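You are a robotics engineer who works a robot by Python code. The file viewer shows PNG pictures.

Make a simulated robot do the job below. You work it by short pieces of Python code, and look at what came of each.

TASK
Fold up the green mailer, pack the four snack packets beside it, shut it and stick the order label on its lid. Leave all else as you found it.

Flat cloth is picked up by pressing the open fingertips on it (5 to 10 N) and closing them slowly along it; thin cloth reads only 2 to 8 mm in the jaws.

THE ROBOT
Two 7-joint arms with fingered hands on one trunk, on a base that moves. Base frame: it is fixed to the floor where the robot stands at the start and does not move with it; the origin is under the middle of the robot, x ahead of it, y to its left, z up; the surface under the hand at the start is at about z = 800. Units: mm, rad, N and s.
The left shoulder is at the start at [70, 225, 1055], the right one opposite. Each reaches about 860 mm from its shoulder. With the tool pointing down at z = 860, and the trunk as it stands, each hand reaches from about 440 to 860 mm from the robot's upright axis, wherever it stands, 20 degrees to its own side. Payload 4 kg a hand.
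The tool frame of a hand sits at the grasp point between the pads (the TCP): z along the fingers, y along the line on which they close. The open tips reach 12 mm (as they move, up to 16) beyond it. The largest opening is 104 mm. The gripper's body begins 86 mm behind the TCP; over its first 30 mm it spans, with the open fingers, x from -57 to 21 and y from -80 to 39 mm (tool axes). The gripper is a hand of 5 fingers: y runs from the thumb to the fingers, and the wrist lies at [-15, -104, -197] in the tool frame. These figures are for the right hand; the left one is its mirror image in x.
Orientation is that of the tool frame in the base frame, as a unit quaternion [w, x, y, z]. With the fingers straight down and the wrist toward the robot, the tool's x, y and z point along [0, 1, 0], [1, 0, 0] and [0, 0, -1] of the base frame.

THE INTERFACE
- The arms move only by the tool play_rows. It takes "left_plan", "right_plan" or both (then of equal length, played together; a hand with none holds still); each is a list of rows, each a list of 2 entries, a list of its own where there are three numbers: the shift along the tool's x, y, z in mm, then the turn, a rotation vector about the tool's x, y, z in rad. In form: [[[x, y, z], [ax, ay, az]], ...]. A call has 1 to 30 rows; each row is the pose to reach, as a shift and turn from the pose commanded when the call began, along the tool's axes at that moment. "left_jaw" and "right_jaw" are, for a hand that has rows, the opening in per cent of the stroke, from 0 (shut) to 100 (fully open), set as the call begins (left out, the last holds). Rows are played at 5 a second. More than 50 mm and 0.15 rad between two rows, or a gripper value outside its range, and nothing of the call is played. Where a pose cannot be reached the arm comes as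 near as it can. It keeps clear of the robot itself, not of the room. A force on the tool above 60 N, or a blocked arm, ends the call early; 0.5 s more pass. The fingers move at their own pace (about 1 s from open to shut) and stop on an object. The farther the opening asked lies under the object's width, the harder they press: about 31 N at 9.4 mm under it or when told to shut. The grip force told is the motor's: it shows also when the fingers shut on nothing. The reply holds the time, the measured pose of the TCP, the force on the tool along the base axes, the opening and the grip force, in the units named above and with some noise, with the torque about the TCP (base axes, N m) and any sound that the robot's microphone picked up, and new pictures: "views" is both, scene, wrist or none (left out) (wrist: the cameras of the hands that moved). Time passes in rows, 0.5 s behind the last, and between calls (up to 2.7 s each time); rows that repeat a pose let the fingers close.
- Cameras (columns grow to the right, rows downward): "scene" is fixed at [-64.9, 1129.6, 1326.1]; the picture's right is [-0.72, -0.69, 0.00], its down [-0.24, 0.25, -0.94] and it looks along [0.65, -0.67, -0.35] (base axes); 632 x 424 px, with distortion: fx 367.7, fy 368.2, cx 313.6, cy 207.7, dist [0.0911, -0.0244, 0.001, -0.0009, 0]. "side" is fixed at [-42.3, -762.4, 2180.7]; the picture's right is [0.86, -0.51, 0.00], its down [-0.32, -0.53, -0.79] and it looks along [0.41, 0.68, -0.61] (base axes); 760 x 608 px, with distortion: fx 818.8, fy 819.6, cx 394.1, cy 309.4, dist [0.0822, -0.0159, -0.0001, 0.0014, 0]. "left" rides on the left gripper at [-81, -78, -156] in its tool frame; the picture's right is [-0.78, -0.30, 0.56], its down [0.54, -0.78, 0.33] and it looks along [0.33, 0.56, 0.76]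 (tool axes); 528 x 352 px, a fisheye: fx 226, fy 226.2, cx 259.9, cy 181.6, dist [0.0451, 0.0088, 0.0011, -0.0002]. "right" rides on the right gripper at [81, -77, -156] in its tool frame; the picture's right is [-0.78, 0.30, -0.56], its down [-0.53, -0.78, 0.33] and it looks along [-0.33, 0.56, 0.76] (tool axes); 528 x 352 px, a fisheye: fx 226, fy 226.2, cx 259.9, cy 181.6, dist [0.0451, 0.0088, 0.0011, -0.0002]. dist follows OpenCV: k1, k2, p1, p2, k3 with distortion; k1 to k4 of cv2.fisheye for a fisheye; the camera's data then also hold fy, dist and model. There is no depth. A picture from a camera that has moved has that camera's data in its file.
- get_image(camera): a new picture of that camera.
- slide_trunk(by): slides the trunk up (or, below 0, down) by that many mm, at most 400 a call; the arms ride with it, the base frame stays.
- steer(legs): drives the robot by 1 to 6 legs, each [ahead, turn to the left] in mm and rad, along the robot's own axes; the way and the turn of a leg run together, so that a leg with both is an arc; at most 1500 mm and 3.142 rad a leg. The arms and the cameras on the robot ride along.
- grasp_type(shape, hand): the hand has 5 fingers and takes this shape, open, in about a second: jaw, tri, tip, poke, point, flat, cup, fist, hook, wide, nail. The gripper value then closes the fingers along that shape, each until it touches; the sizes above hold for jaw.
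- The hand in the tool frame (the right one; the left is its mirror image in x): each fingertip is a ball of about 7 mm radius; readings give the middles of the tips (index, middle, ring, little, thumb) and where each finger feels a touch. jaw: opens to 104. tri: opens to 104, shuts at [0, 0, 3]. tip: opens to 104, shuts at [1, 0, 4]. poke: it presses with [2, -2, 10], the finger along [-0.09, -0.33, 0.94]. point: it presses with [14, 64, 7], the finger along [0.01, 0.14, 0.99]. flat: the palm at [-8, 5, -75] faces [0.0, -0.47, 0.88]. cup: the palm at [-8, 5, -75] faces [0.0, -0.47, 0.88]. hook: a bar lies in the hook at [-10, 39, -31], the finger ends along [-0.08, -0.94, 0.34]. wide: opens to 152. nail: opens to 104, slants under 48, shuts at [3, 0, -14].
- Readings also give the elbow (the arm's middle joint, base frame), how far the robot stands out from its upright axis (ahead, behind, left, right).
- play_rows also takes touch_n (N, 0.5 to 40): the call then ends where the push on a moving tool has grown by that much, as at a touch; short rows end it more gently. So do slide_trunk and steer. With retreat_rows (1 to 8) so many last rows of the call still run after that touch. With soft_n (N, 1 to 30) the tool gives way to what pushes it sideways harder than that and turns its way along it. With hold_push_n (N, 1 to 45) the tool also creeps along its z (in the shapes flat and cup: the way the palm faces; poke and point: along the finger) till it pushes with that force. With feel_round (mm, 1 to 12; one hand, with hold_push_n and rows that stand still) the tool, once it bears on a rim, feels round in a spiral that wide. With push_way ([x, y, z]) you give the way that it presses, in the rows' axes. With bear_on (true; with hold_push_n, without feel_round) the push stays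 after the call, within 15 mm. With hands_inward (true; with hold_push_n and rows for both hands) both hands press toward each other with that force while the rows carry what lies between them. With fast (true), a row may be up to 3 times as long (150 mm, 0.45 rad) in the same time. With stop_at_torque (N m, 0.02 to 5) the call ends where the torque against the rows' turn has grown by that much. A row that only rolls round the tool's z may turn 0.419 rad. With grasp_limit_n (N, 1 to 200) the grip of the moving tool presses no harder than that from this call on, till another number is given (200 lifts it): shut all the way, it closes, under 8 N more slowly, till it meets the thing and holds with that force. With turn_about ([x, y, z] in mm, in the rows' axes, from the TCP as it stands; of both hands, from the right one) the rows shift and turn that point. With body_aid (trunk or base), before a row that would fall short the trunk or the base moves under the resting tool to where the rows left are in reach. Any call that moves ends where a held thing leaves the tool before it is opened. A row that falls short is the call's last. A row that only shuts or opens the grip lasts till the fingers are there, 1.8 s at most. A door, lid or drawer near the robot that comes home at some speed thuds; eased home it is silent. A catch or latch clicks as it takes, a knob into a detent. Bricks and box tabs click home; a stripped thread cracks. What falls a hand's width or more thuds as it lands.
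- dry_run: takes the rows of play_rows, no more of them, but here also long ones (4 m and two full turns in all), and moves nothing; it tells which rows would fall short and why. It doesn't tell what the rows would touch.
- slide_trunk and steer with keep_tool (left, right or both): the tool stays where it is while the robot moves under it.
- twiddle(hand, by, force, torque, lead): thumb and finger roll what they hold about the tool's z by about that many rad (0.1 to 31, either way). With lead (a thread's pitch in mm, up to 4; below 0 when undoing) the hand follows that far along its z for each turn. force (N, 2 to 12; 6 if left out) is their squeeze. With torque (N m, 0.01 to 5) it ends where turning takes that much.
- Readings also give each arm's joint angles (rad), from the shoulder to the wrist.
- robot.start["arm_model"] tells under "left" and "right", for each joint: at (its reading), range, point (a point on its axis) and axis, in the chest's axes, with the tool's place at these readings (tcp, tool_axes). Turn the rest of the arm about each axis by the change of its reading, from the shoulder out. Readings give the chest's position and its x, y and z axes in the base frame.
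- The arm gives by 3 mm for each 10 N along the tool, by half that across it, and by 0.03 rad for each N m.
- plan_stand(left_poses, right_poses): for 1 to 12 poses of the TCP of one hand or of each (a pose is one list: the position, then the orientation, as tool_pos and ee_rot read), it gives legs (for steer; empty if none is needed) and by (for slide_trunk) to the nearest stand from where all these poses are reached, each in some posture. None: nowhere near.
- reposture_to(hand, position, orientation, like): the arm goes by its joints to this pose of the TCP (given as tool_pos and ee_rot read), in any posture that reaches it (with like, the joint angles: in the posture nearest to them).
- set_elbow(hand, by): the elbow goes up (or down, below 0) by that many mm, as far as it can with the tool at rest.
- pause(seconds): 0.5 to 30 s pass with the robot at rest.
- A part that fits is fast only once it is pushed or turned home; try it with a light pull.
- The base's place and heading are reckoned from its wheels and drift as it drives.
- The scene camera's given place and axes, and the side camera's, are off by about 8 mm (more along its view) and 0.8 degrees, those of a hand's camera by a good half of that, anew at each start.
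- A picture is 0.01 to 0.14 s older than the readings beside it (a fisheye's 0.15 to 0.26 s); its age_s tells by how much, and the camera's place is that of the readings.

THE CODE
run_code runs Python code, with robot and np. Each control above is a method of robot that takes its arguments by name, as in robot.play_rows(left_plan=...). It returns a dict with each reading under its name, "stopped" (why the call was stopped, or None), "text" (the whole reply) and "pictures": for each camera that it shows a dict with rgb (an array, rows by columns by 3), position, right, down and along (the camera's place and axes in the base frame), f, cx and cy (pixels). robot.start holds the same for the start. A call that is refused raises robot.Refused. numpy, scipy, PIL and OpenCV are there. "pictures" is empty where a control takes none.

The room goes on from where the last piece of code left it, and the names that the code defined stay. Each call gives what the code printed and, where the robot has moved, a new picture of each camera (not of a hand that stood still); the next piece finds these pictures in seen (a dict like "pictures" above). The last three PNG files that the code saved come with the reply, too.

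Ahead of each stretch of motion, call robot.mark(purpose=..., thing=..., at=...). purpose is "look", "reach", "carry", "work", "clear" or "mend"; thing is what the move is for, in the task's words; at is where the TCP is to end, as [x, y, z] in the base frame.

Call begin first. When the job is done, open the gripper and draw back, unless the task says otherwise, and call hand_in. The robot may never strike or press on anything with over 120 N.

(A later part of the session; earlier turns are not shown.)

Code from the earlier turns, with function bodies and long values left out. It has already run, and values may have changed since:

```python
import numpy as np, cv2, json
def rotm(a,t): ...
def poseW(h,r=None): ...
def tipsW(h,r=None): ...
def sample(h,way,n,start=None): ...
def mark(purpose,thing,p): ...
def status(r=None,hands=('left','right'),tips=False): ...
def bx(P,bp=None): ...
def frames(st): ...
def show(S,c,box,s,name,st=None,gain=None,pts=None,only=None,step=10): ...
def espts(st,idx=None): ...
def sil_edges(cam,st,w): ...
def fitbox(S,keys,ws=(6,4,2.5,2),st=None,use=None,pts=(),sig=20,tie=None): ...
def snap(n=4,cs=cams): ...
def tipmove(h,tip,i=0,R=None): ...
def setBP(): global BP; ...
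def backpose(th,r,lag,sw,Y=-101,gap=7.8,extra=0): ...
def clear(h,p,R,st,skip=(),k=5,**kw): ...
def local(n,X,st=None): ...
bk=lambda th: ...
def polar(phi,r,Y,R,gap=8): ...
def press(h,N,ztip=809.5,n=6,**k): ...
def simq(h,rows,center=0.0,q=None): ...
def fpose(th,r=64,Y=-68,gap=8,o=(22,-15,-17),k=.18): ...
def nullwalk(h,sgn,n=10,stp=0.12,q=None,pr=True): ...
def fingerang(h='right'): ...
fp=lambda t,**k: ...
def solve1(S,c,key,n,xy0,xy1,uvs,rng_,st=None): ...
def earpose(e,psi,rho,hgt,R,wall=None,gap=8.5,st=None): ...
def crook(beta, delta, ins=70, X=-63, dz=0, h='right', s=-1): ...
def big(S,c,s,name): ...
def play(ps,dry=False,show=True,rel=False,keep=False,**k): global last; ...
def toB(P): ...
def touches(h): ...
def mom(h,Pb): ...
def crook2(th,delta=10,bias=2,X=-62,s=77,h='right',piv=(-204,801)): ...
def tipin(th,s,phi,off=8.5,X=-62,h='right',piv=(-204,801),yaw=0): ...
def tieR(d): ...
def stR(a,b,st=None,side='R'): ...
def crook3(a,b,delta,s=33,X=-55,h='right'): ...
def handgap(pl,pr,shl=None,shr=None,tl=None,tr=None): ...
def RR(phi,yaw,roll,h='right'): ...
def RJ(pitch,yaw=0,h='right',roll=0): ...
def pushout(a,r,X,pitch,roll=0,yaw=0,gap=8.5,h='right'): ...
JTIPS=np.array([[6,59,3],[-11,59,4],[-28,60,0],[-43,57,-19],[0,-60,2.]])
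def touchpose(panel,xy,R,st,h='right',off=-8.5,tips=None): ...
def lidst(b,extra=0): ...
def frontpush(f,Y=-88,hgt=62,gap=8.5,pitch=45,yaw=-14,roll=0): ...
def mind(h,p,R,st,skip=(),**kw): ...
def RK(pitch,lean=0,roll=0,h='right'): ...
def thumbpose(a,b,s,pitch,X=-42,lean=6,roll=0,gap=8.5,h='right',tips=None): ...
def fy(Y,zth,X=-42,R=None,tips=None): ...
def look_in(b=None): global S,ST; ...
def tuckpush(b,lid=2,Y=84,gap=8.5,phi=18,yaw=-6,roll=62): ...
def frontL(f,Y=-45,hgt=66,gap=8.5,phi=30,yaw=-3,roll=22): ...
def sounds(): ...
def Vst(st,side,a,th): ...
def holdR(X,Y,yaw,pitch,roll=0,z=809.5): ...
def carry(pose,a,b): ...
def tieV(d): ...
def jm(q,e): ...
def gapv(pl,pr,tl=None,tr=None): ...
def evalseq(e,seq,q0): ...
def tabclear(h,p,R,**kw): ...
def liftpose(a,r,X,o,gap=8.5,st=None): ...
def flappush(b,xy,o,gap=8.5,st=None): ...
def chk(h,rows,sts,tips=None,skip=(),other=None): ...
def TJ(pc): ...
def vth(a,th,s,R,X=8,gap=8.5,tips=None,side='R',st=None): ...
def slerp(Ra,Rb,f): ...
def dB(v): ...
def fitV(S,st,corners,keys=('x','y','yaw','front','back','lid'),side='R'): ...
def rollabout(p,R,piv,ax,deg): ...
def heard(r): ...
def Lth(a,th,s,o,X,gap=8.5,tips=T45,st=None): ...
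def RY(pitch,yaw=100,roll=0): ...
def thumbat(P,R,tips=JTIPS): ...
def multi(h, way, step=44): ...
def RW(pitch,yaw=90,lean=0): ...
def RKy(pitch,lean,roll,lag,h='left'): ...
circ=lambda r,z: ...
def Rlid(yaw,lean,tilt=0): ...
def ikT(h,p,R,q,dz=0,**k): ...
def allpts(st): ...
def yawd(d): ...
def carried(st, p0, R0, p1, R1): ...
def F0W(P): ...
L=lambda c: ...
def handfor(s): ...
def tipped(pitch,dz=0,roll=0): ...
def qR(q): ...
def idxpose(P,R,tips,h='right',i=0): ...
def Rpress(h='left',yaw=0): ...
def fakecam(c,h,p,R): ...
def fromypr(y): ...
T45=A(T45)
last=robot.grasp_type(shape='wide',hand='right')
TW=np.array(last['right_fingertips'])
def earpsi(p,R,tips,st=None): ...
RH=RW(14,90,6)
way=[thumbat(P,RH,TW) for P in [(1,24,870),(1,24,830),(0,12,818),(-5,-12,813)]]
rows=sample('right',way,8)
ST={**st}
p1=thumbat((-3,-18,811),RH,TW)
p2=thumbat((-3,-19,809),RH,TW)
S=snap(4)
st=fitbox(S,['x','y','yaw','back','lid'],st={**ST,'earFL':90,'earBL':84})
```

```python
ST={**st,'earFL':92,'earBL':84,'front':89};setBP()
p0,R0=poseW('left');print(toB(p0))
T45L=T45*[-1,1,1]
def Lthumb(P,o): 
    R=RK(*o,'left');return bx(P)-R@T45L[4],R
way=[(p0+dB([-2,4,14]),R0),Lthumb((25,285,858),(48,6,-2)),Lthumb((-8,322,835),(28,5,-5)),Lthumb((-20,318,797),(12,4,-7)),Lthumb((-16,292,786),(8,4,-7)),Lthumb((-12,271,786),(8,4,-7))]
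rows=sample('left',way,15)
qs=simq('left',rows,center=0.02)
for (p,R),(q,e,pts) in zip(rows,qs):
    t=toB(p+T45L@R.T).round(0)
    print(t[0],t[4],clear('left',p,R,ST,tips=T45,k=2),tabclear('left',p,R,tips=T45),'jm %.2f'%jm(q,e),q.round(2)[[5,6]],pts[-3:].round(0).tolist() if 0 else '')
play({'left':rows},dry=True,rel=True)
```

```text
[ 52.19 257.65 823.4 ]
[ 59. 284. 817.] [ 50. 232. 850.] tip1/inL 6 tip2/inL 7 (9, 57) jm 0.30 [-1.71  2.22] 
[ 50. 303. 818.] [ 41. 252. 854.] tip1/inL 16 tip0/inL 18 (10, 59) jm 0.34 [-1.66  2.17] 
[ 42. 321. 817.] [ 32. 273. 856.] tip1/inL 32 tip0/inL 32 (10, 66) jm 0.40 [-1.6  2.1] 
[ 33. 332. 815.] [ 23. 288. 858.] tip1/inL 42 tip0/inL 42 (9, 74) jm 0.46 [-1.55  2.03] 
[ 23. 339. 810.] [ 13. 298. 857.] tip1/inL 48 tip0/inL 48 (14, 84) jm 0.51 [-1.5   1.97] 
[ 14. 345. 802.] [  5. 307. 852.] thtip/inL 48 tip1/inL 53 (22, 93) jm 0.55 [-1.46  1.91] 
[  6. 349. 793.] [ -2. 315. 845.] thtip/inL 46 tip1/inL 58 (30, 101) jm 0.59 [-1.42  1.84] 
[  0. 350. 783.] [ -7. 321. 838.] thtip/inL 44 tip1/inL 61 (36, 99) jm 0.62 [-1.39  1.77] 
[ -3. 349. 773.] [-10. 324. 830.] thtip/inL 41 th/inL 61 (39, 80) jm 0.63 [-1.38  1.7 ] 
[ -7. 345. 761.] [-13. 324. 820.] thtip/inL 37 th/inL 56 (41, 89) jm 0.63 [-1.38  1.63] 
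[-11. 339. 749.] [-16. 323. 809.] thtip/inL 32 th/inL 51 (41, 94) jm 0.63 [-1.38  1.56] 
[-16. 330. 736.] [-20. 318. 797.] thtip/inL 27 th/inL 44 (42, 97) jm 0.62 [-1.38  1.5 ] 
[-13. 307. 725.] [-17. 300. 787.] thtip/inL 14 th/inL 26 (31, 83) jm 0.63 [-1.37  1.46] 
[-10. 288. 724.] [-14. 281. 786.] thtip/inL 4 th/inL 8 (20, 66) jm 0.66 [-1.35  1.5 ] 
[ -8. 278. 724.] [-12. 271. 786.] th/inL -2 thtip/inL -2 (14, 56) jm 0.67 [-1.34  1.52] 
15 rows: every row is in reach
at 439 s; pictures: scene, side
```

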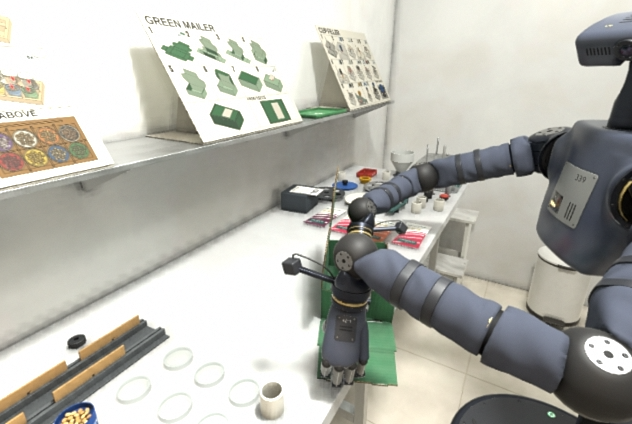

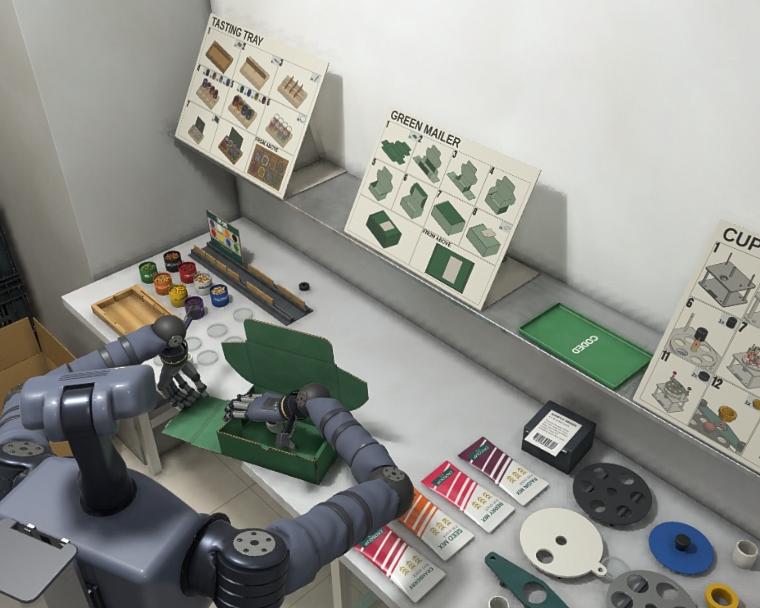

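```python
way=[(p0+dB([-2,4,22]),R0),Lthumb((25,283,866),(48,6,-2)),Lthumb((-8,320,840),(28,5,-5)),Lthumb((-20,316,797),(12,4,-7)),Lthumb((-16,292,784),(8,4,-7)),Lthumb((-12,271,784),(8,4,-7))]
rows=sample('left',way,15)
print([tabclear('left',p,R,tips=T45) for p,R in rows])
mark('reach','left side panel of the green mailer',rows[-1][0])
r=play({'left':rows},rel=True,left_jaw=45,show=False)
status(tips=True);print(touches('right'),touches('left'),toB(tipsW('left')).round(0))
```

```text
[(9, 56), (18, 58), (18, 64), (17, 72), (17, 82), (21, 91), (28, 100), (35, 106), (38, 87), (40, 86), (41, 92), (41, 95), (31, 83), (20, 66), (14, 56)]
t 443.7 stopped: None {'right_still pressing with': 12, 'right_touch': [[11.9, 62.2, -45.7], None, None, [-45.4, 69.9, -37.9], [0.7, -84.9, -10.0]]}
  left jaw p [-223.6  215.4  750.3] ypr [137.1 -81.5  22.4] F [-0.2 -0.3 -0.2] w 46.5 g 0.1 q [ 0.6   0.91 -0.68  1.15  1.86 -1.42  1.56]
    tips [[-220.1, 218.2, 718.9], [-219.3, 209.8, 781.8]]
  right wide p [-129.2   24.4  814.1] ypr [115.5  14.2  -6.8] F [-0.6  1.  12.2] w 151.7 g 0.1 q [ 1.22  0.32 -1.44  1.35  1.83 -0.77 -0.92]
    tips [[-169.6, 88.6, 847.1], [-94.3, -53.2, 808.0]]
{0: [-23.9, 113.1, 872.0], 3: [33.7, 122.3, 872.9], 4: [-5.0, -20.7, 802.8]} {} [[-10. 278. 719.]
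 [-27. 277. 720.]
 [-44. 281. 721.]
 [-59. 293. 723.]
 [-12. 270. 782.]]
at 444 s; pictures: scene, left, side
```

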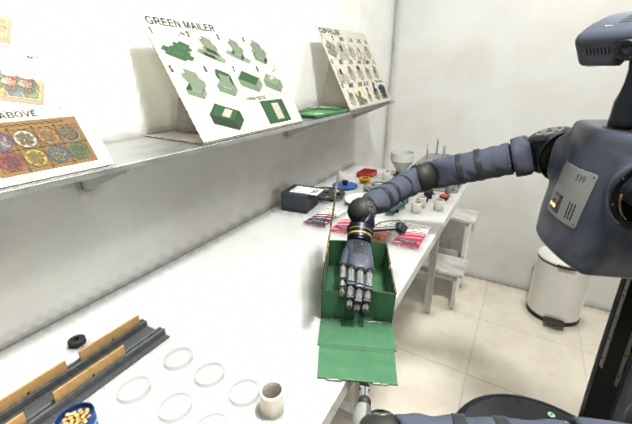

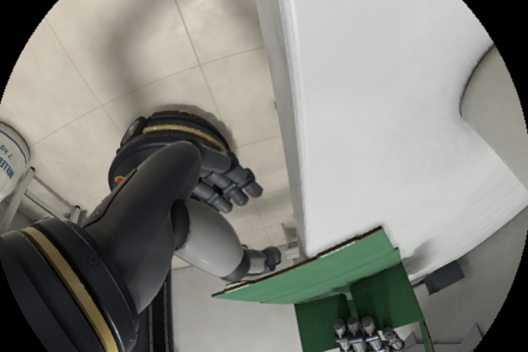

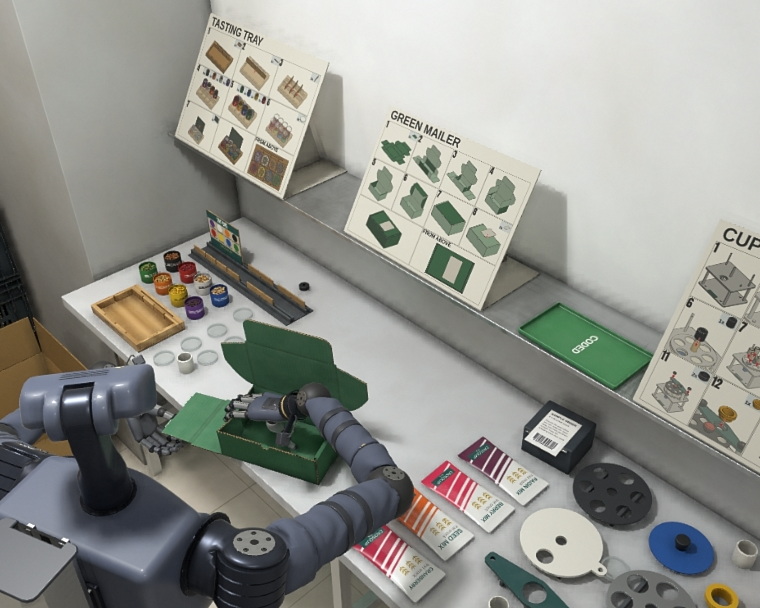

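```python
T45m=np.array(last['left_fingertips'])*[-1,1,1];print(T45m,T45)
wp=[(0,0,63,(9,4,-7),-12),(10,0,63,(14,6,-6),-12),(25,0,63,(18,8,-4),-10),(38,0,63,(23,10,-2),-8),(50,0,63,(28,12,0),-6)]
WL=[Lth(a,th,s,o,X,st=ST) for a,th,s,o,X in wp]
rows=sample('left',[w[0] for w in WL],12)
qs=simq('left',rows,center=0.02)
def alpha_of(p,R):
    t=toB(p+R@T45L[4]);return np.degrees(np.arctan2(t[2]-801.3,t[1]-120.5)+np.arcsin(8.5/np.hypot(t[2]-801.3,t[1]-120.5)))
for (p,R),(q,e,pts) in zip(rows,qs):
    t=toB(p+T45L@R.T).round(0);a=max(alpha_of(p,R),0)
    print(t[0],t[4],'a %.0f'%a,clear('left',p,R,{**ST,'outL':a},tips=T45,k=3),tabclear('left',p,R,tips=T45),'jm %.2f'%jm(q,e),q.round(2)[[5,6]],'| R',clear('right',*poseW('right'),{**ST,'outL':a},k=8).count('outL'))
play({'left':rows},dry=True,rel=True)
```

```text
[[  6.1  31.    3.2]
 [-11.5  31.1   3.7]
 [-28.4  31.1   0.1]
 [-42.7  32.2 -12.2]
 [ -0.2 -32.2   2.5]] [[  6.73  30.68   4.47]
 [-11.    30.49   3.73]
 [-27.54  31.31   0.27]
 [-42.45  32.52 -14.23]
 [ -0.82 -31.58   2.64]]
[ -8. 278. 727.] [-12. 270. 789.] a 0 th/inL -4 thtip/inL -4 thtip/topL 56 (15, 56) jm 0.59 [-1.42  1.57] | R 0
[ -7. 280. 739.] [-12. 271. 801.] a 3 thtip/inL -6 th/inL -3 thtip/topL 56 (14, 55) jm 0.60 [-1.41  1.62] | R 0
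[ -5. 282. 750.] [-12. 270. 811.] a 7 thtip/inL -5 th/inL -3 thtip/topL 56 (14, 53) jm 0.62 [-1.39  1.66] | R 0
[ -4. 283. 763.] [-12. 269. 824.] a 12 thtip/inL -5 th/inL -2 thtip/topL 56 (13, 52) jm 0.64 [-1.37  1.7 ] | R 0
[ -2. 281. 778.] [-11. 266. 838.] a 18 thtip/inL -4 th/inL -2 thtip/topL 56 (10, 69) jm 0.65 [-1.36  1.74] | R 0
[  1. 279. 793.] [-10. 261. 853.] a 23 thtip/inL -3 th/inL -1 thtip/topL 56 (7, 89) jm 0.66 [-1.35  1.77] | R 0
[  3. 275. 808.] [ -9. 256. 867.] a 29 thtip/inL -2 th/inL -0 thtip/topL 56 (6, 104) jm 0.66 [-1.34  1.82] | R 0
[  6. 270. 821.] [ -9. 249. 879.] a 34 thtip/inL -2 th/inL 0 thtip/topL 56 (15, 102) jm 0.67 [-1.34  1.87] | R 0
[  8. 265. 834.] [ -8. 242. 890.] a 39 thtip/inL -1 th/inL 1 thtip/topL 56 (27, 101) jm 0.67 [-1.34  1.92] | R 0
[ 10. 259. 845.] [ -7. 234. 900.] a 44 thtip/inL -1 th/inL 2 thtip/topL 56 (38, 101) jm 0.67 [-1.34  1.97] | R 0
[ 12. 254. 854.] [ -6. 227. 907.] a 48 thtip/inL -0 th/inL 2 thtip/topL 56 (44, 101) jm 0.66 [-1.34  2.01] | R 0
[ 13. 251. 858.] [ -6. 223. 911.] a 50 thtip/inL -0 th/inL 3 thtip/topL 56 (48, 101) jm 0.66 [-1.34  2.03] | R 0
12 rows: every row is in reach
at 444 s; pictures: scene, side
```

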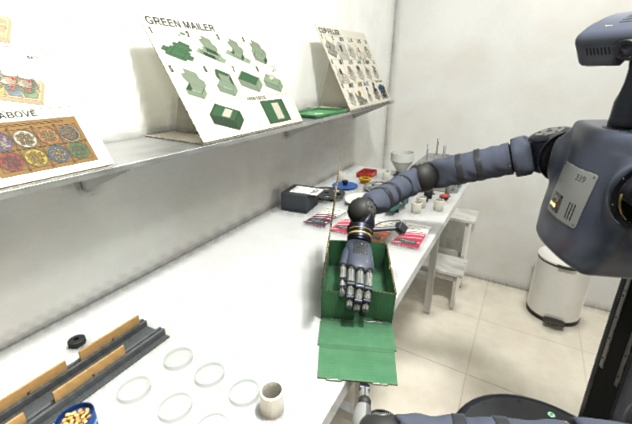

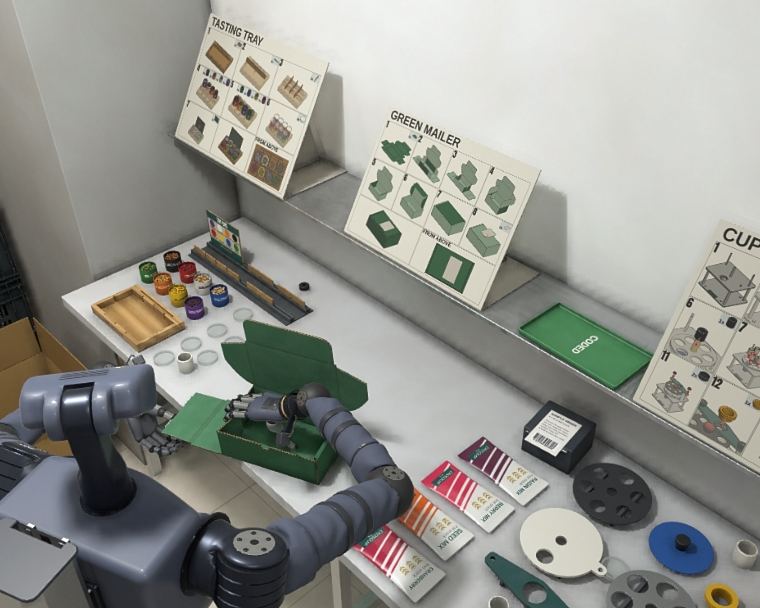

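```python
wp=[(0,0,63,(9,4,-7),-12),(10,0,63,(14,5,-7),-14),(25,0,63,(19,6,-7),-15),(38,0,63,(24,9,-4),-12),(49,0,63,(28,12,0),-7)]
WL=[Lth(a,th,s,o,X,st=ST) for a,th,s,o,X in wp]
rows=sample('left',[w[0] for w in WL],12)
print([tabclear('left',p,R,tips=T45) for p,R in rows])
mark('work','left side wall of the green mailer',rows[-1][0])
r=play({'left':rows},rel=True,show=False)
status(tips=True);print(touches('right'),touches('left'),toB(tipsW('left')).round(0),heard(r))
S=snap(4)
st=fitbox(S,['x','y','yaw','back','lid','outL','topL','inL'],st={**ST,'outL':50})
a=show(S,'side',(150,320,350,500),5,'/tmp/a.png',st=st,gain=.7)
a=show(S,'scene',(290,190,430,380),5,'/tmp/b.png',st=st,gain=.7)
```

```text
[(14, 55), (15, 55), (17, 53), (17, 57), (16, 78), (15, 100), (16, 108), (22, 109), (30, 107), (39, 104), (44, 102), (47, 101)]
t 446.6 stopped: None {'left_touch': [None, None, None, None, [-3.2, -40.7, 4.8]], 'right_still pressing with': 12, 'right_touch': [[12.1, 60.9, -46.9], None, None, [-45.9, 69.7, -39.8], [0.5, -86.1, -11.4]]}
  left jaw p [-196.9  191.3  882.8] ypr [ 92.6 -59.7 -24. ] F [ 0.2  0.3 -0.5] w 47.2 g 0.1 q [ 0.78  1.07 -0.68  1.71  1.54 -1.39  2.02]
    tips [[-190.7, 206.9, 855.8], [-195.3, 173.1, 909.4]]
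  right wide p [-130.    24.3  813.3] ypr [115.4  14.1  -6.3] F [-0.5 -0.2 10.9] w 151.8 g 0.1 q [ 1.22  0.32 -1.44  1.35  1.83 -0.77 -0.92]
    tips [[-170.3, 91.1, 847.8], [-93.7, -53.7, 808.0]]
{0: [-24.5, 111.9, 872.1], 3: [33.7, 122.1, 873.6], 4: [-5.6, -21.9, 803.2]} {4: [-3.4, 220.7, 916.4]} [[ 12. 256. 856.]
 [ -5. 256. 852.]
 [-22. 259. 850.]
 [-36. 270. 852.]
 [ -5. 227. 909.]] []
{'x': -98.4, 'y': -32.2, 'yaw': 23.9, 'back': 90.2, 'lid': 7.3, 'outL': 42.1, 'topL': 4.8, 'inL': 13.8} med res 0.32
  edges {'base': 53, 'front': 85, 'back': 27, 'lid': 22, 'tuck': 39, 'flapL': 51, 'earBL': 10, 'outL': 32, 'inL': 58, 'flapR': 30, 'outR': 21, 'earFR': 2, 'earBR': 6, 'topR': 10, 'inR': 12, 'earFL': 6, 'topL': 4}
at 447 s; pictures: scene, left, side, a.png, b.png
```

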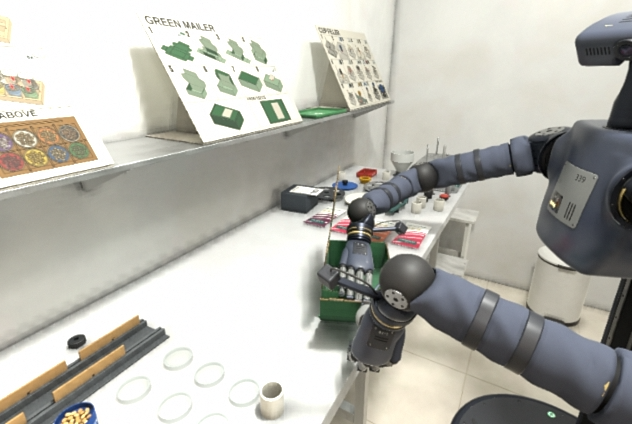

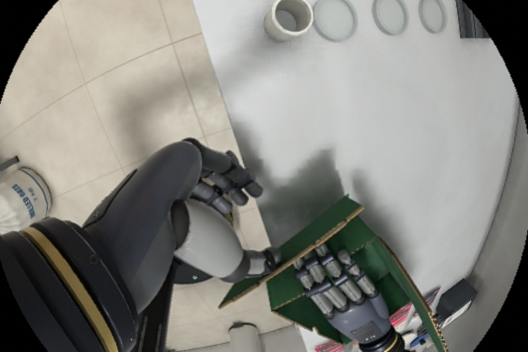

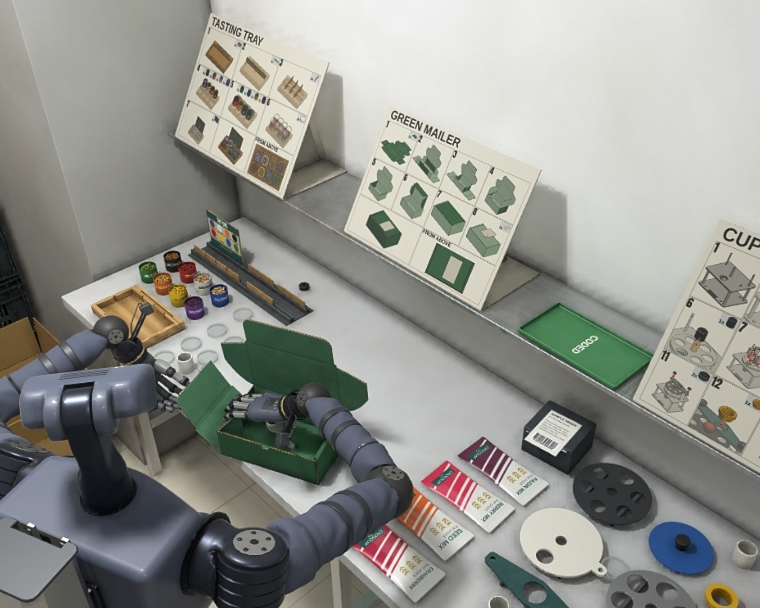

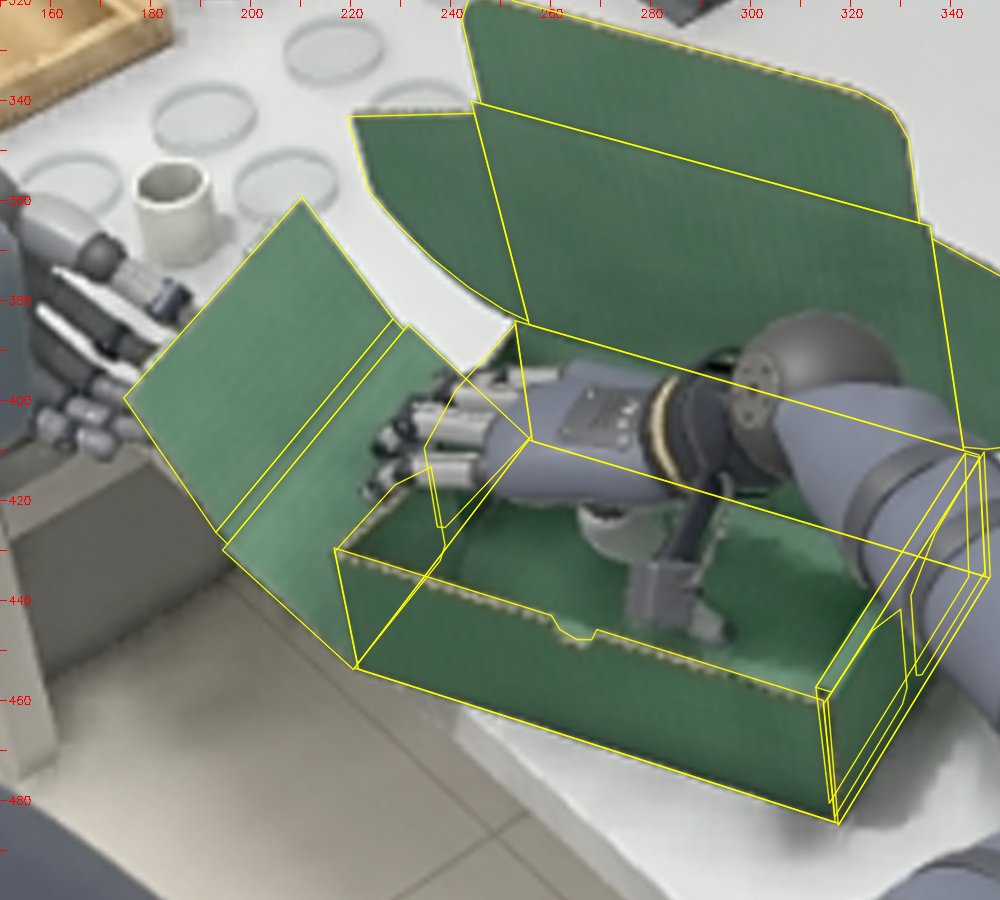

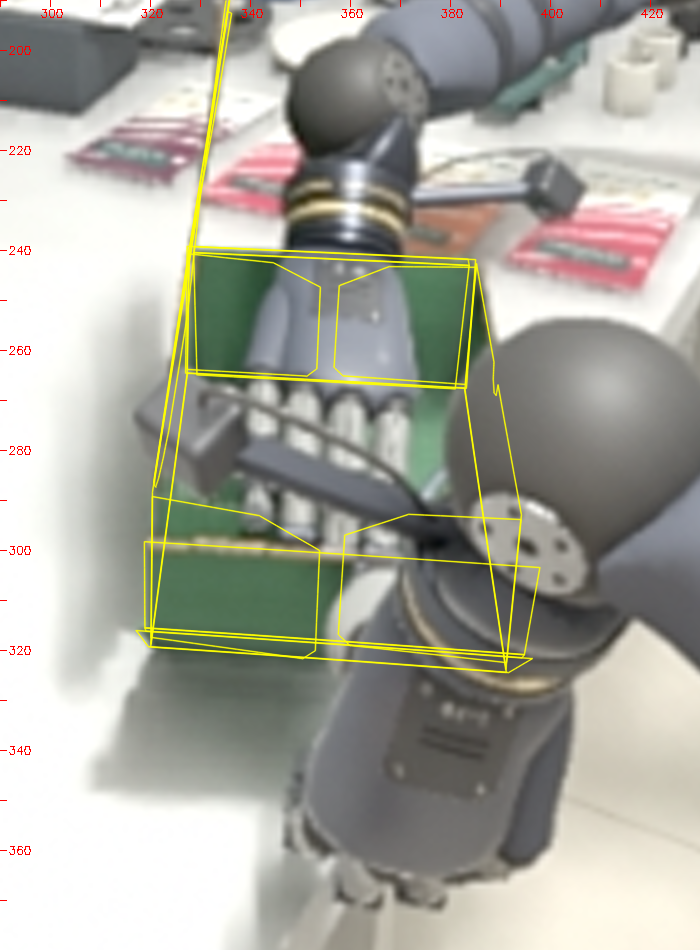

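```python
ST={**st};setBP()
w=Lth(57,0,63,(31,13,1),-5,st=ST)[0]
rows=sample('left',[w],3)
mark('work','left side wall of the green mailer',rows[-1][0])
r=play({'left':rows},rel=True,show=False)
status(hands=['left']);print(touches('right'),touches('left'))
TWm=np.array(last['right_fingertips']);print(TWm)
p,R=poseW('right');th=p+R@TWm[4]
rows=[rollabout(p,R,th,dB([1,0,0]),a) for a in (3,8,13,16,17,17)]
for p_,R_ in rows: print(toB(p_+TWm@R_.T)[[0,2,4]].round(0).tolist(),clear('right',p_,R_,{**ST,'outL':50},tips=TWm,k=5))
play({'right':rows},dry=True,rel=True)
```

```text
t 447.8 stopped: None {'left_touch': [None, None, None, None, [-3.9, -34.2, 12.6]], 'right_still pressing with': 12, 'right_touch': [[12.0, 60.7, -47.9], None, None, [-46.7, 70.0, -40.7], [1.0, -86.4, -10.9]]}
  left jaw p [-188.6  178.1  897.2] ypr [ 91.6 -56.4 -26. ] F [ 0.  -0.2 -0.3] w 46.3 g 0.1 q [ 0.85  1.06 -0.73  1.78  1.48 -1.4   2.11]
{0: [-23.9, 111.8, 872.6], 3: [35.0, 122.5, 874.0], 4: [-5.8, -21.9, 802.3]} {4: [0.6, 200.5, 920.4]}
[[  6.7  81.6 -14.1]
 [-12.3  82.9 -14.3]
 [-26.7  84.  -16.7]
 [-46.2  78.5 -40.9]
 [ -0.6 -83.6 -17.1]]
[[-16.0, 138.0, 854.0], [17.0, 139.0, 861.0], [-5.0, -21.0, 809.0]] f2/earBL -3 tip2/earBL -3 tip1/earBL -0 thtip/base 0 f0/earFL 1
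[[-16.0, 134.0, 868.0], [17.0, 134.0, 874.0], [-5.0, -21.0, 809.0]] thtip/base 0 tip2/earBL 4 tip1/earBL 5 tip0/earFL 5 f0/earFL 6
[[-16.0, 128.0, 881.0], [17.0, 128.0, 888.0], [-5.0, -21.0, 809.0]] thtip/base 0 tip0/earFL 9 tip2/earBL 11 tip1/earBL 14 th/base 16
[[-16.0, 124.0, 889.0], [17.0, 124.0, 895.0], [-5.0, -21.0, 809.0]] thtip/base 0 tip0/earFL 13 th/base 15 tip2/earBL 17 wrist/topR 18
[[-16.0, 123.0, 891.0], [17.0, 122.0, 898.0], [-5.0, -21.0, 809.0]] thtip/base 0 tip0/earFL 15 th/base 15 wrist/inR 16 wrist/topR 16
[[-16.0, 123.0, 891.0], [17.0, 122.0, 898.0], [-5.0, -21.0, 809.0]] thtip/base 0 tip0/earFL 15 th/base 15 wrist/inR 16 wrist/topR 16
6 rows: every row is in reach
at 448 s; pictures: scene, left, side
```

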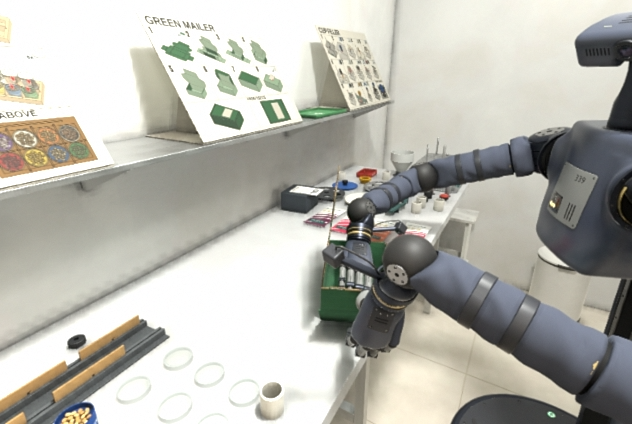

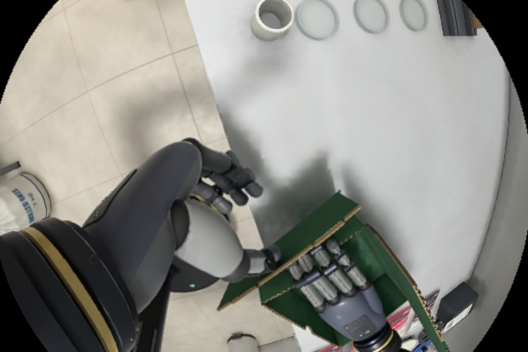

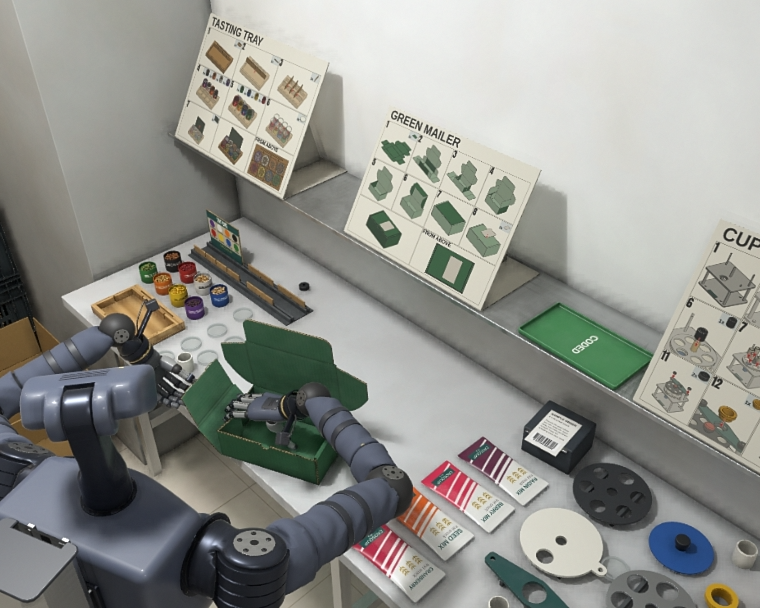

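```python
rows=[rollabout(p,R,th,dB([1,0,0]),a) for a in (3,8,13,16,16)]
mark('work','floor of the green mailer (hold it down)',rows[-1][0])
r=play({'right':rows},rel=True,hold_push_n=12,push_way=[float(v) for v in R.T@[0,0,-1]],bear_on=True,show=False)
status(tips=True);print(touches('right'),touches('left'),toB(tipsW('right')).round(0),np.array(last['right_fingertips']))
```

```text
t 449.3 stopped: None {'left_touch': [None, None, None, None, [-3.7, -34.2, 11.9]], 'right_still pressing with': 12, 'right_touch': [None, None, None, None, [-1.2, -86.9, -13.1]]}
  left jaw p [-189.9  178.1  898.1] ypr [ 91.6 -56.6 -26. ] F [-0.8 -0.1  0.1] w 46.5 g 0.1 q [ 0.85  1.06 -0.72  1.78  1.48 -1.4   2.11]
    tips [[-183.5, 195.2, 872.1], [-188.0, 159.2, 922.7]]
  right wide p [-127.6   20.5  833.3] ypr [115.5  27.8  -6.7] F [-1.2  1.2 20.6] w 151.9 g 0.1 q [ 1.06  0.38 -1.26  1.37  2.   -0.76 -1.16]
    tips [[-163.5, 76.5, 883.1], [-92.4, -54.0, 809.4]]
{4: [-3.5, -23.0, 804.4]} {4: [-0.8, 201.6, 921.6]} [[-16. 126. 883.]
 [  3. 126. 886.]
 [ 17. 126. 890.]
 [ 34. 110. 908.]
 [ -3. -22. 809.]] [[  6.7  81.6 -14.1]
 [-12.3  82.9 -14.3]
 [-26.7  84.  -16.7]
 [-45.5  78.7 -38.3]
 [ -1.9 -84.  -17.2]]
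at 449 s; pictures: scene, right, side
```

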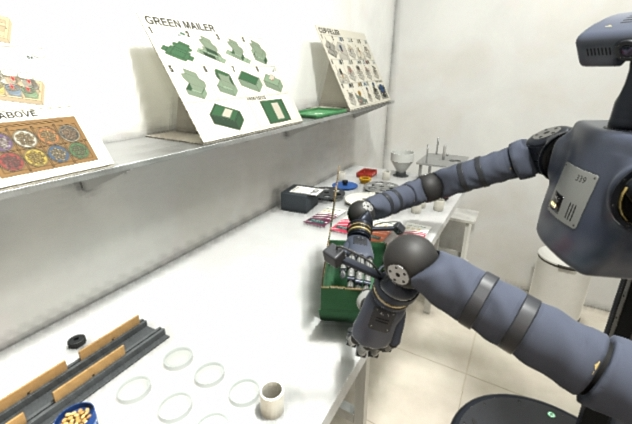

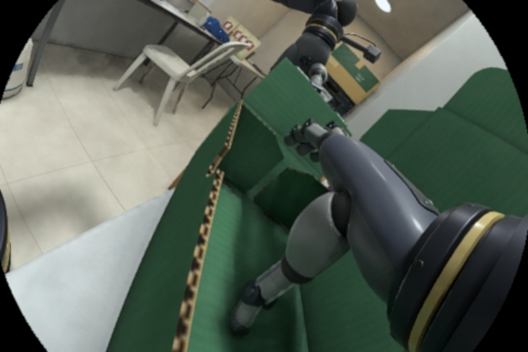

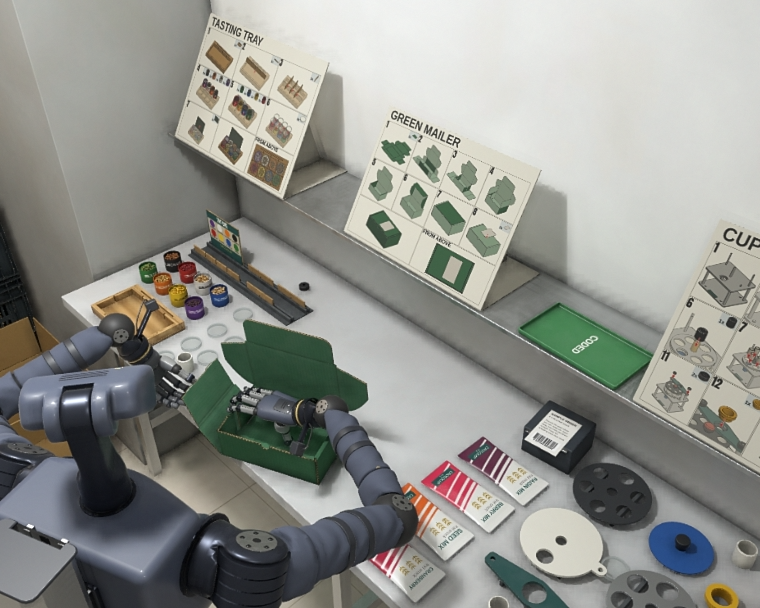

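```python
p,R=poseW('right');TWm=np.array(last['right_fingertips']);th=p+R@TWm[4]
def keepth(t4,dp):
    Rn=rotm(dB([1,0,0]),np.radians(dp))@R
    return th-Rn@np.array(t4),Rn
rows=[keepth((-1,-72,-8),-.5),keepth((0,-60,-1),-1.5),keepth((0,-60,-1),-1.5)]
print(clear('right',*rows[-1],{**ST,'outL':50},tips=JTIPS,k=5))
mark('work','floor of the green mailer (hold it down)',rows[-1][0])
r=play({'right':rows},rel=True,right_jaw=68,hold_push_n=12,push_way=[float(v) for v in R.T@[0,0,-1]],bear_on=True,show=False)
status(tips=True);print(touches('right'),touches('left'),toB(tipsW('right')).round(0),np.array(last['right_fingertips']))
```

```text
thtip/base -2 th/base 18 wrist/topR 20 wrist/inR 20 tip0/earFL 22
t 450.4 stopped: None {'left_touch': [None, None, None, None, [-3.5, -35.8, 11.9]], 'right_still pressing with': 12, 'right_touch': [None, None, None, None, [4.9, -72.9, 3.9]]}
  left jaw p [-191.5  177.1  898.3] ypr [ 91.7 -56.2 -26. ] F [-0.1  0.7 -1.3] w 46.9 g 0.0 q [ 0.85  1.07 -0.73  1.78  1.48 -1.4   2.11]
    tips [[-185.1, 194.4, 872.4], [-189.9, 156.5, 924.2]]
  right wide p [-116.5   -7.4  839.6] ypr [115.3  26.6  -6.7] F [-2.6 -2.5 22.7] w 110.3 g 12.2 q [ 1.07  0.44 -1.24  1.4   2.   -0.8  -1.15]
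    tips [[-144.6, 39.2, 862.9], [-91.3, -61.7, 811.3]]
{4: [-9.4, -33.3, 803.0]} {4: [-3.2, 200.4, 922.9]} [[-13.  84. 863.]
 [  3.  84. 864.]
 [ 19.  83. 869.]
 [ 33.  70. 883.]
 [ -5. -30. 811.]] [[  6.   58.8   2.7]
 [-10.6  58.5   3.3]
 [-26.8  59.9  -0.3]
 [-42.5  54.  -16.8]
 [  0.2 -66.2  -1.5]]
at 451 s; pictures: scene, right, side
```

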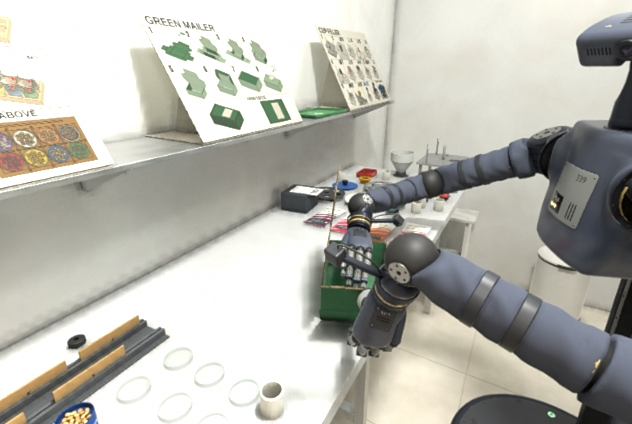

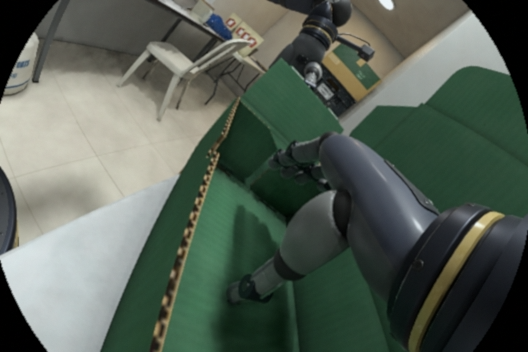

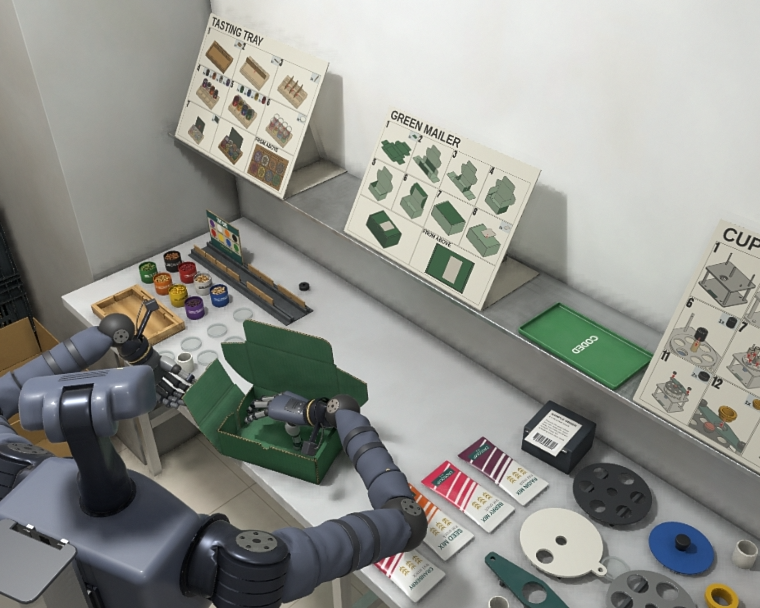

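```python
S=snap(4)
st=fitbox(S,['x','y','yaw','back','lid','outL','topL','inL'],st={**ST,'outL':48,'topL':5,'inL':13,'earBL':80,'earFL':84})
ST=st;setBP()
print(toB(tipsW('right')).round(0),toB(tipsW('left')).round(0))
a=show(S,'side',(150,320,350,500),5,'/tmp/a.png',st=st,gain=.7)
b=show(S,'right',(170,40,380,260),4,'/tmp/b.png',st=st,gain=.6,only=['earFL','earBL','inL','outL'])
```

```text
{'x': -98.3, 'y': -32.2, 'yaw': 24.0, 'back': 89.4, 'lid': 8.4, 'outL': 51.4, 'topL': -3.4, 'inL': 21.0} med res 0.26
  edges {'base': 60, 'front': 83, 'back': 20, 'lid': 15, 'tuck': 53, 'flapL': 45, 'earBL': 13, 'outL': 31, 'inL': 64, 'flapR': 22, 'earFR': 1, 'outR': 11, 'topR': 7, 'inR': 6, 'earFL': 6, 'topL': 4}
[[-13.  84. 863.]
 [  3.  84. 864.]
 [ 19.  83. 869.]
 [ 33.  70. 883.]
 [ -6. -30. 811.]] [[ 13. 242. 872.]
 [ -4. 242. 868.]
 [-21. 245. 865.]
 [-36. 256. 867.]
 [ -7. 210. 924.]]
at 451 s; pictures: a.png, b.png
```

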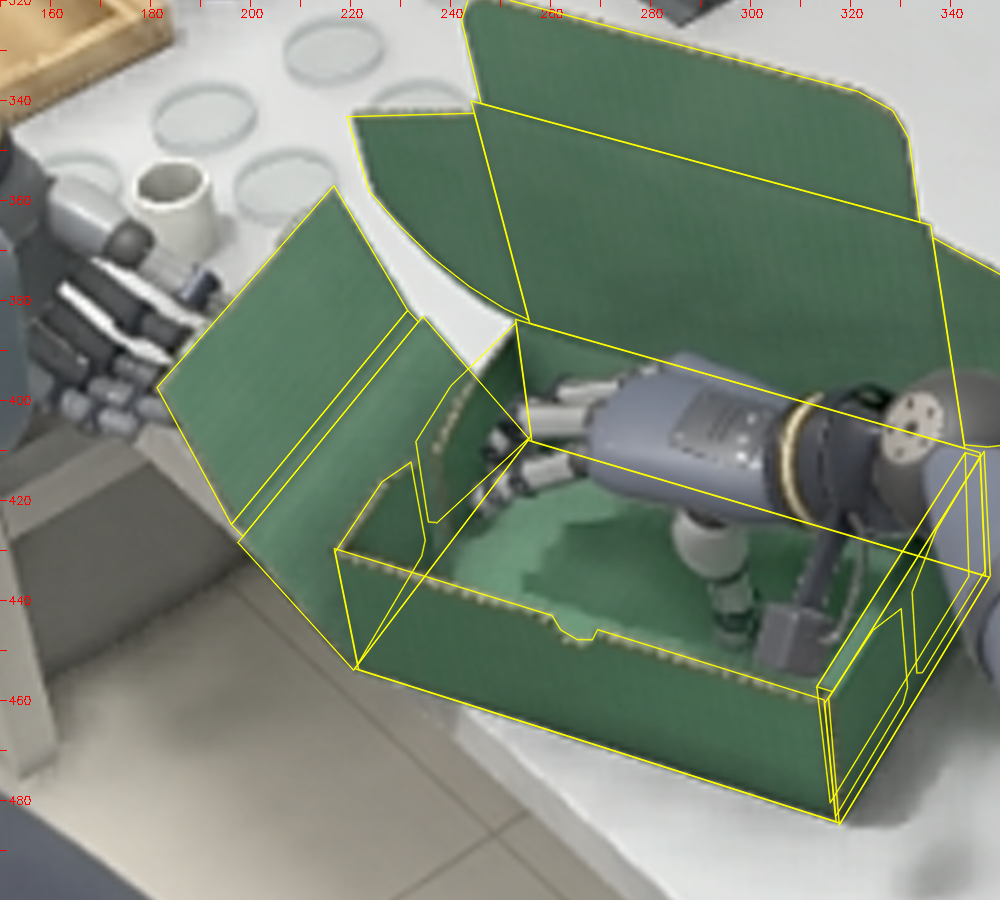

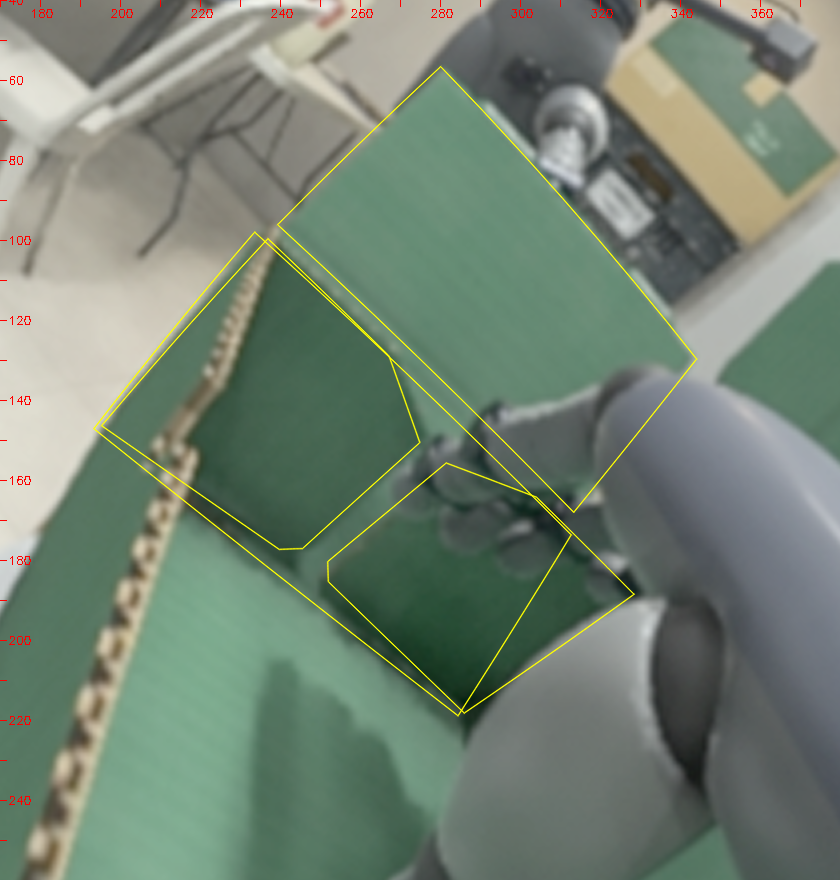

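```python
p,R=poseW('right');th=bx((-5,-27,811))
T9=TJ(9)
rows=[keepth((0,-47,0),-7),keepth((0,-32,1),-14),keepth((0,-18,2),-18.5),keepth((0,-13,2),-19),keepth((0,-13,2),-19)]
for (p_,R_),pc in zip(rows,(72,45,18,9,9)): print(toB(p_+TJ(pc)@R_.T)[[0,2,4]].round(0).tolist(),clear('right',p_,R_,ST,tips=TJ(pc),k=5))
for th_ in (60,90,110,130,150): print(th_,clear('right',*rows[-1],Vst(ST,'L',90,th_),tips=T9,k=30).split('inL')[0][-22:],mind('right',*rows[-1],Vst(ST,'L',90,th_),tips=T9,skip=('thtip','tip0','tip1','tip2','tip3','wrist')))
play({'right':rows},dry=True,rel=True)
mark('work','floor of the green mailer (hold it down)',rows[-1][0])
r=play({'right':rows},rel=True,right_jaw=6,hold_push_n=20,push_way=[float(v) for v in R.T@[0,0,-1]],bear_on=True,show=False)
status(tips=True);print(touches('right'),touches('left'),toB(tipsW('right')).round(0),np.array(last['right_fingertips']))
```

```text
[[-13.0, 61.0, 837.0], [21.0, 60.0, 845.0], [-4.0, -25.0, 809.0]] thtip/base 0 th/base 17 wrist/topR 22 wrist/inR 22 wrist/flapR 24
[[-13.0, 35.0, 821.0], [21.0, 34.0, 828.0], [-4.0, -26.0, 810.0]] thtip/base 0 tip0/base 11 tip1/base 14 th/base 17 tip2/base 19
[[-12.0, 7.0, 813.0], [21.0, 8.0, 821.0], [-4.0, -26.0, 810.0]] thtip/base 1 tip0/base 4 tip1/base 6 tip2/base 12 th/base 19
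[[-11.0, -2.0, 811.0], [21.0, -2.0, 819.0], [-5.0, -27.0, 810.0]] thtip/base 1 tip0/base 2 tip1/base 4 tip2/base 10 f0/base 19
[[-11.0, -2.0, 811.0], [21.0, -2.0, 819.0], [-5.0, -27.0, 810.0]] thtip/base 1 tip0/base 2 tip1/base 4 tip2/base 10 f0/base 19
60 9 wrist/earBR 40 palm/ (np.float64(19.08146941894047), 'f0/base')
90 se 26 wrist/lid 26 f2/ (np.float64(19.08146941894047), 'f0/base')
110 pR 24 tip3/base 24 f2/ (np.float64(19.08146941894047), 'f0/base')
130  39 wrist/earBR 40 f2/ (np.float64(19.08146941894047), 'f0/base')
150 /earFR 48 palm/outR 48 (np.float64(19.08146941894047), 'f0/base')
5 rows: every row is in reach
t 452.0 stopped: None {'left_touch': [None, None, None, None, [-3.6, -35.0, 12.3]], 'right_still pressing with': 20, 'right_touch': [[7.6, 6.2, 8.1], None, None, None, None]}
  left jaw p [-189.6  177.5  897.3] ypr [ 91.8 -56.1 -25.8] F [-0.3  0.6 -0.2] w 46.5 g 0.1 q [ 0.85  1.06 -0.73  1.78  1.47 -1.41  2.11]
    tips [[-183.3, 194.8, 871.5], [-187.8, 157.9, 921.7]]
  right wide p [-98.4 -43.4 812.8] ypr [115.3   9.5  -6.2] F [-0.1  1.7  7.7] w 10.5 g 11.5 q [ 1.21  0.47 -1.39  1.43  1.8  -0.89 -0.94]
    tips [[-106.8, -37.9, 810.1], [-98.6, -46.3, 813.8]]
{0: [-11.5, -2.8, 805.1]} {4: [-0.5, 200.1, 921.0]} [[-10.  -2. 810.]
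 [  6.  -2. 813.]
 [ 23.   2. 818.]
 [ 36.   1. 832.]
 [ -6. -13. 814.]] [[  5.6   8.    3.5]
 [-10.8   7.8   2. ]
 [-28.5  12.3   0. ]
 [-42.8  13.8 -13. ]
 [  1.2  -2.3  -1.5]]
at 452 s; pictures: scene, right, side
```

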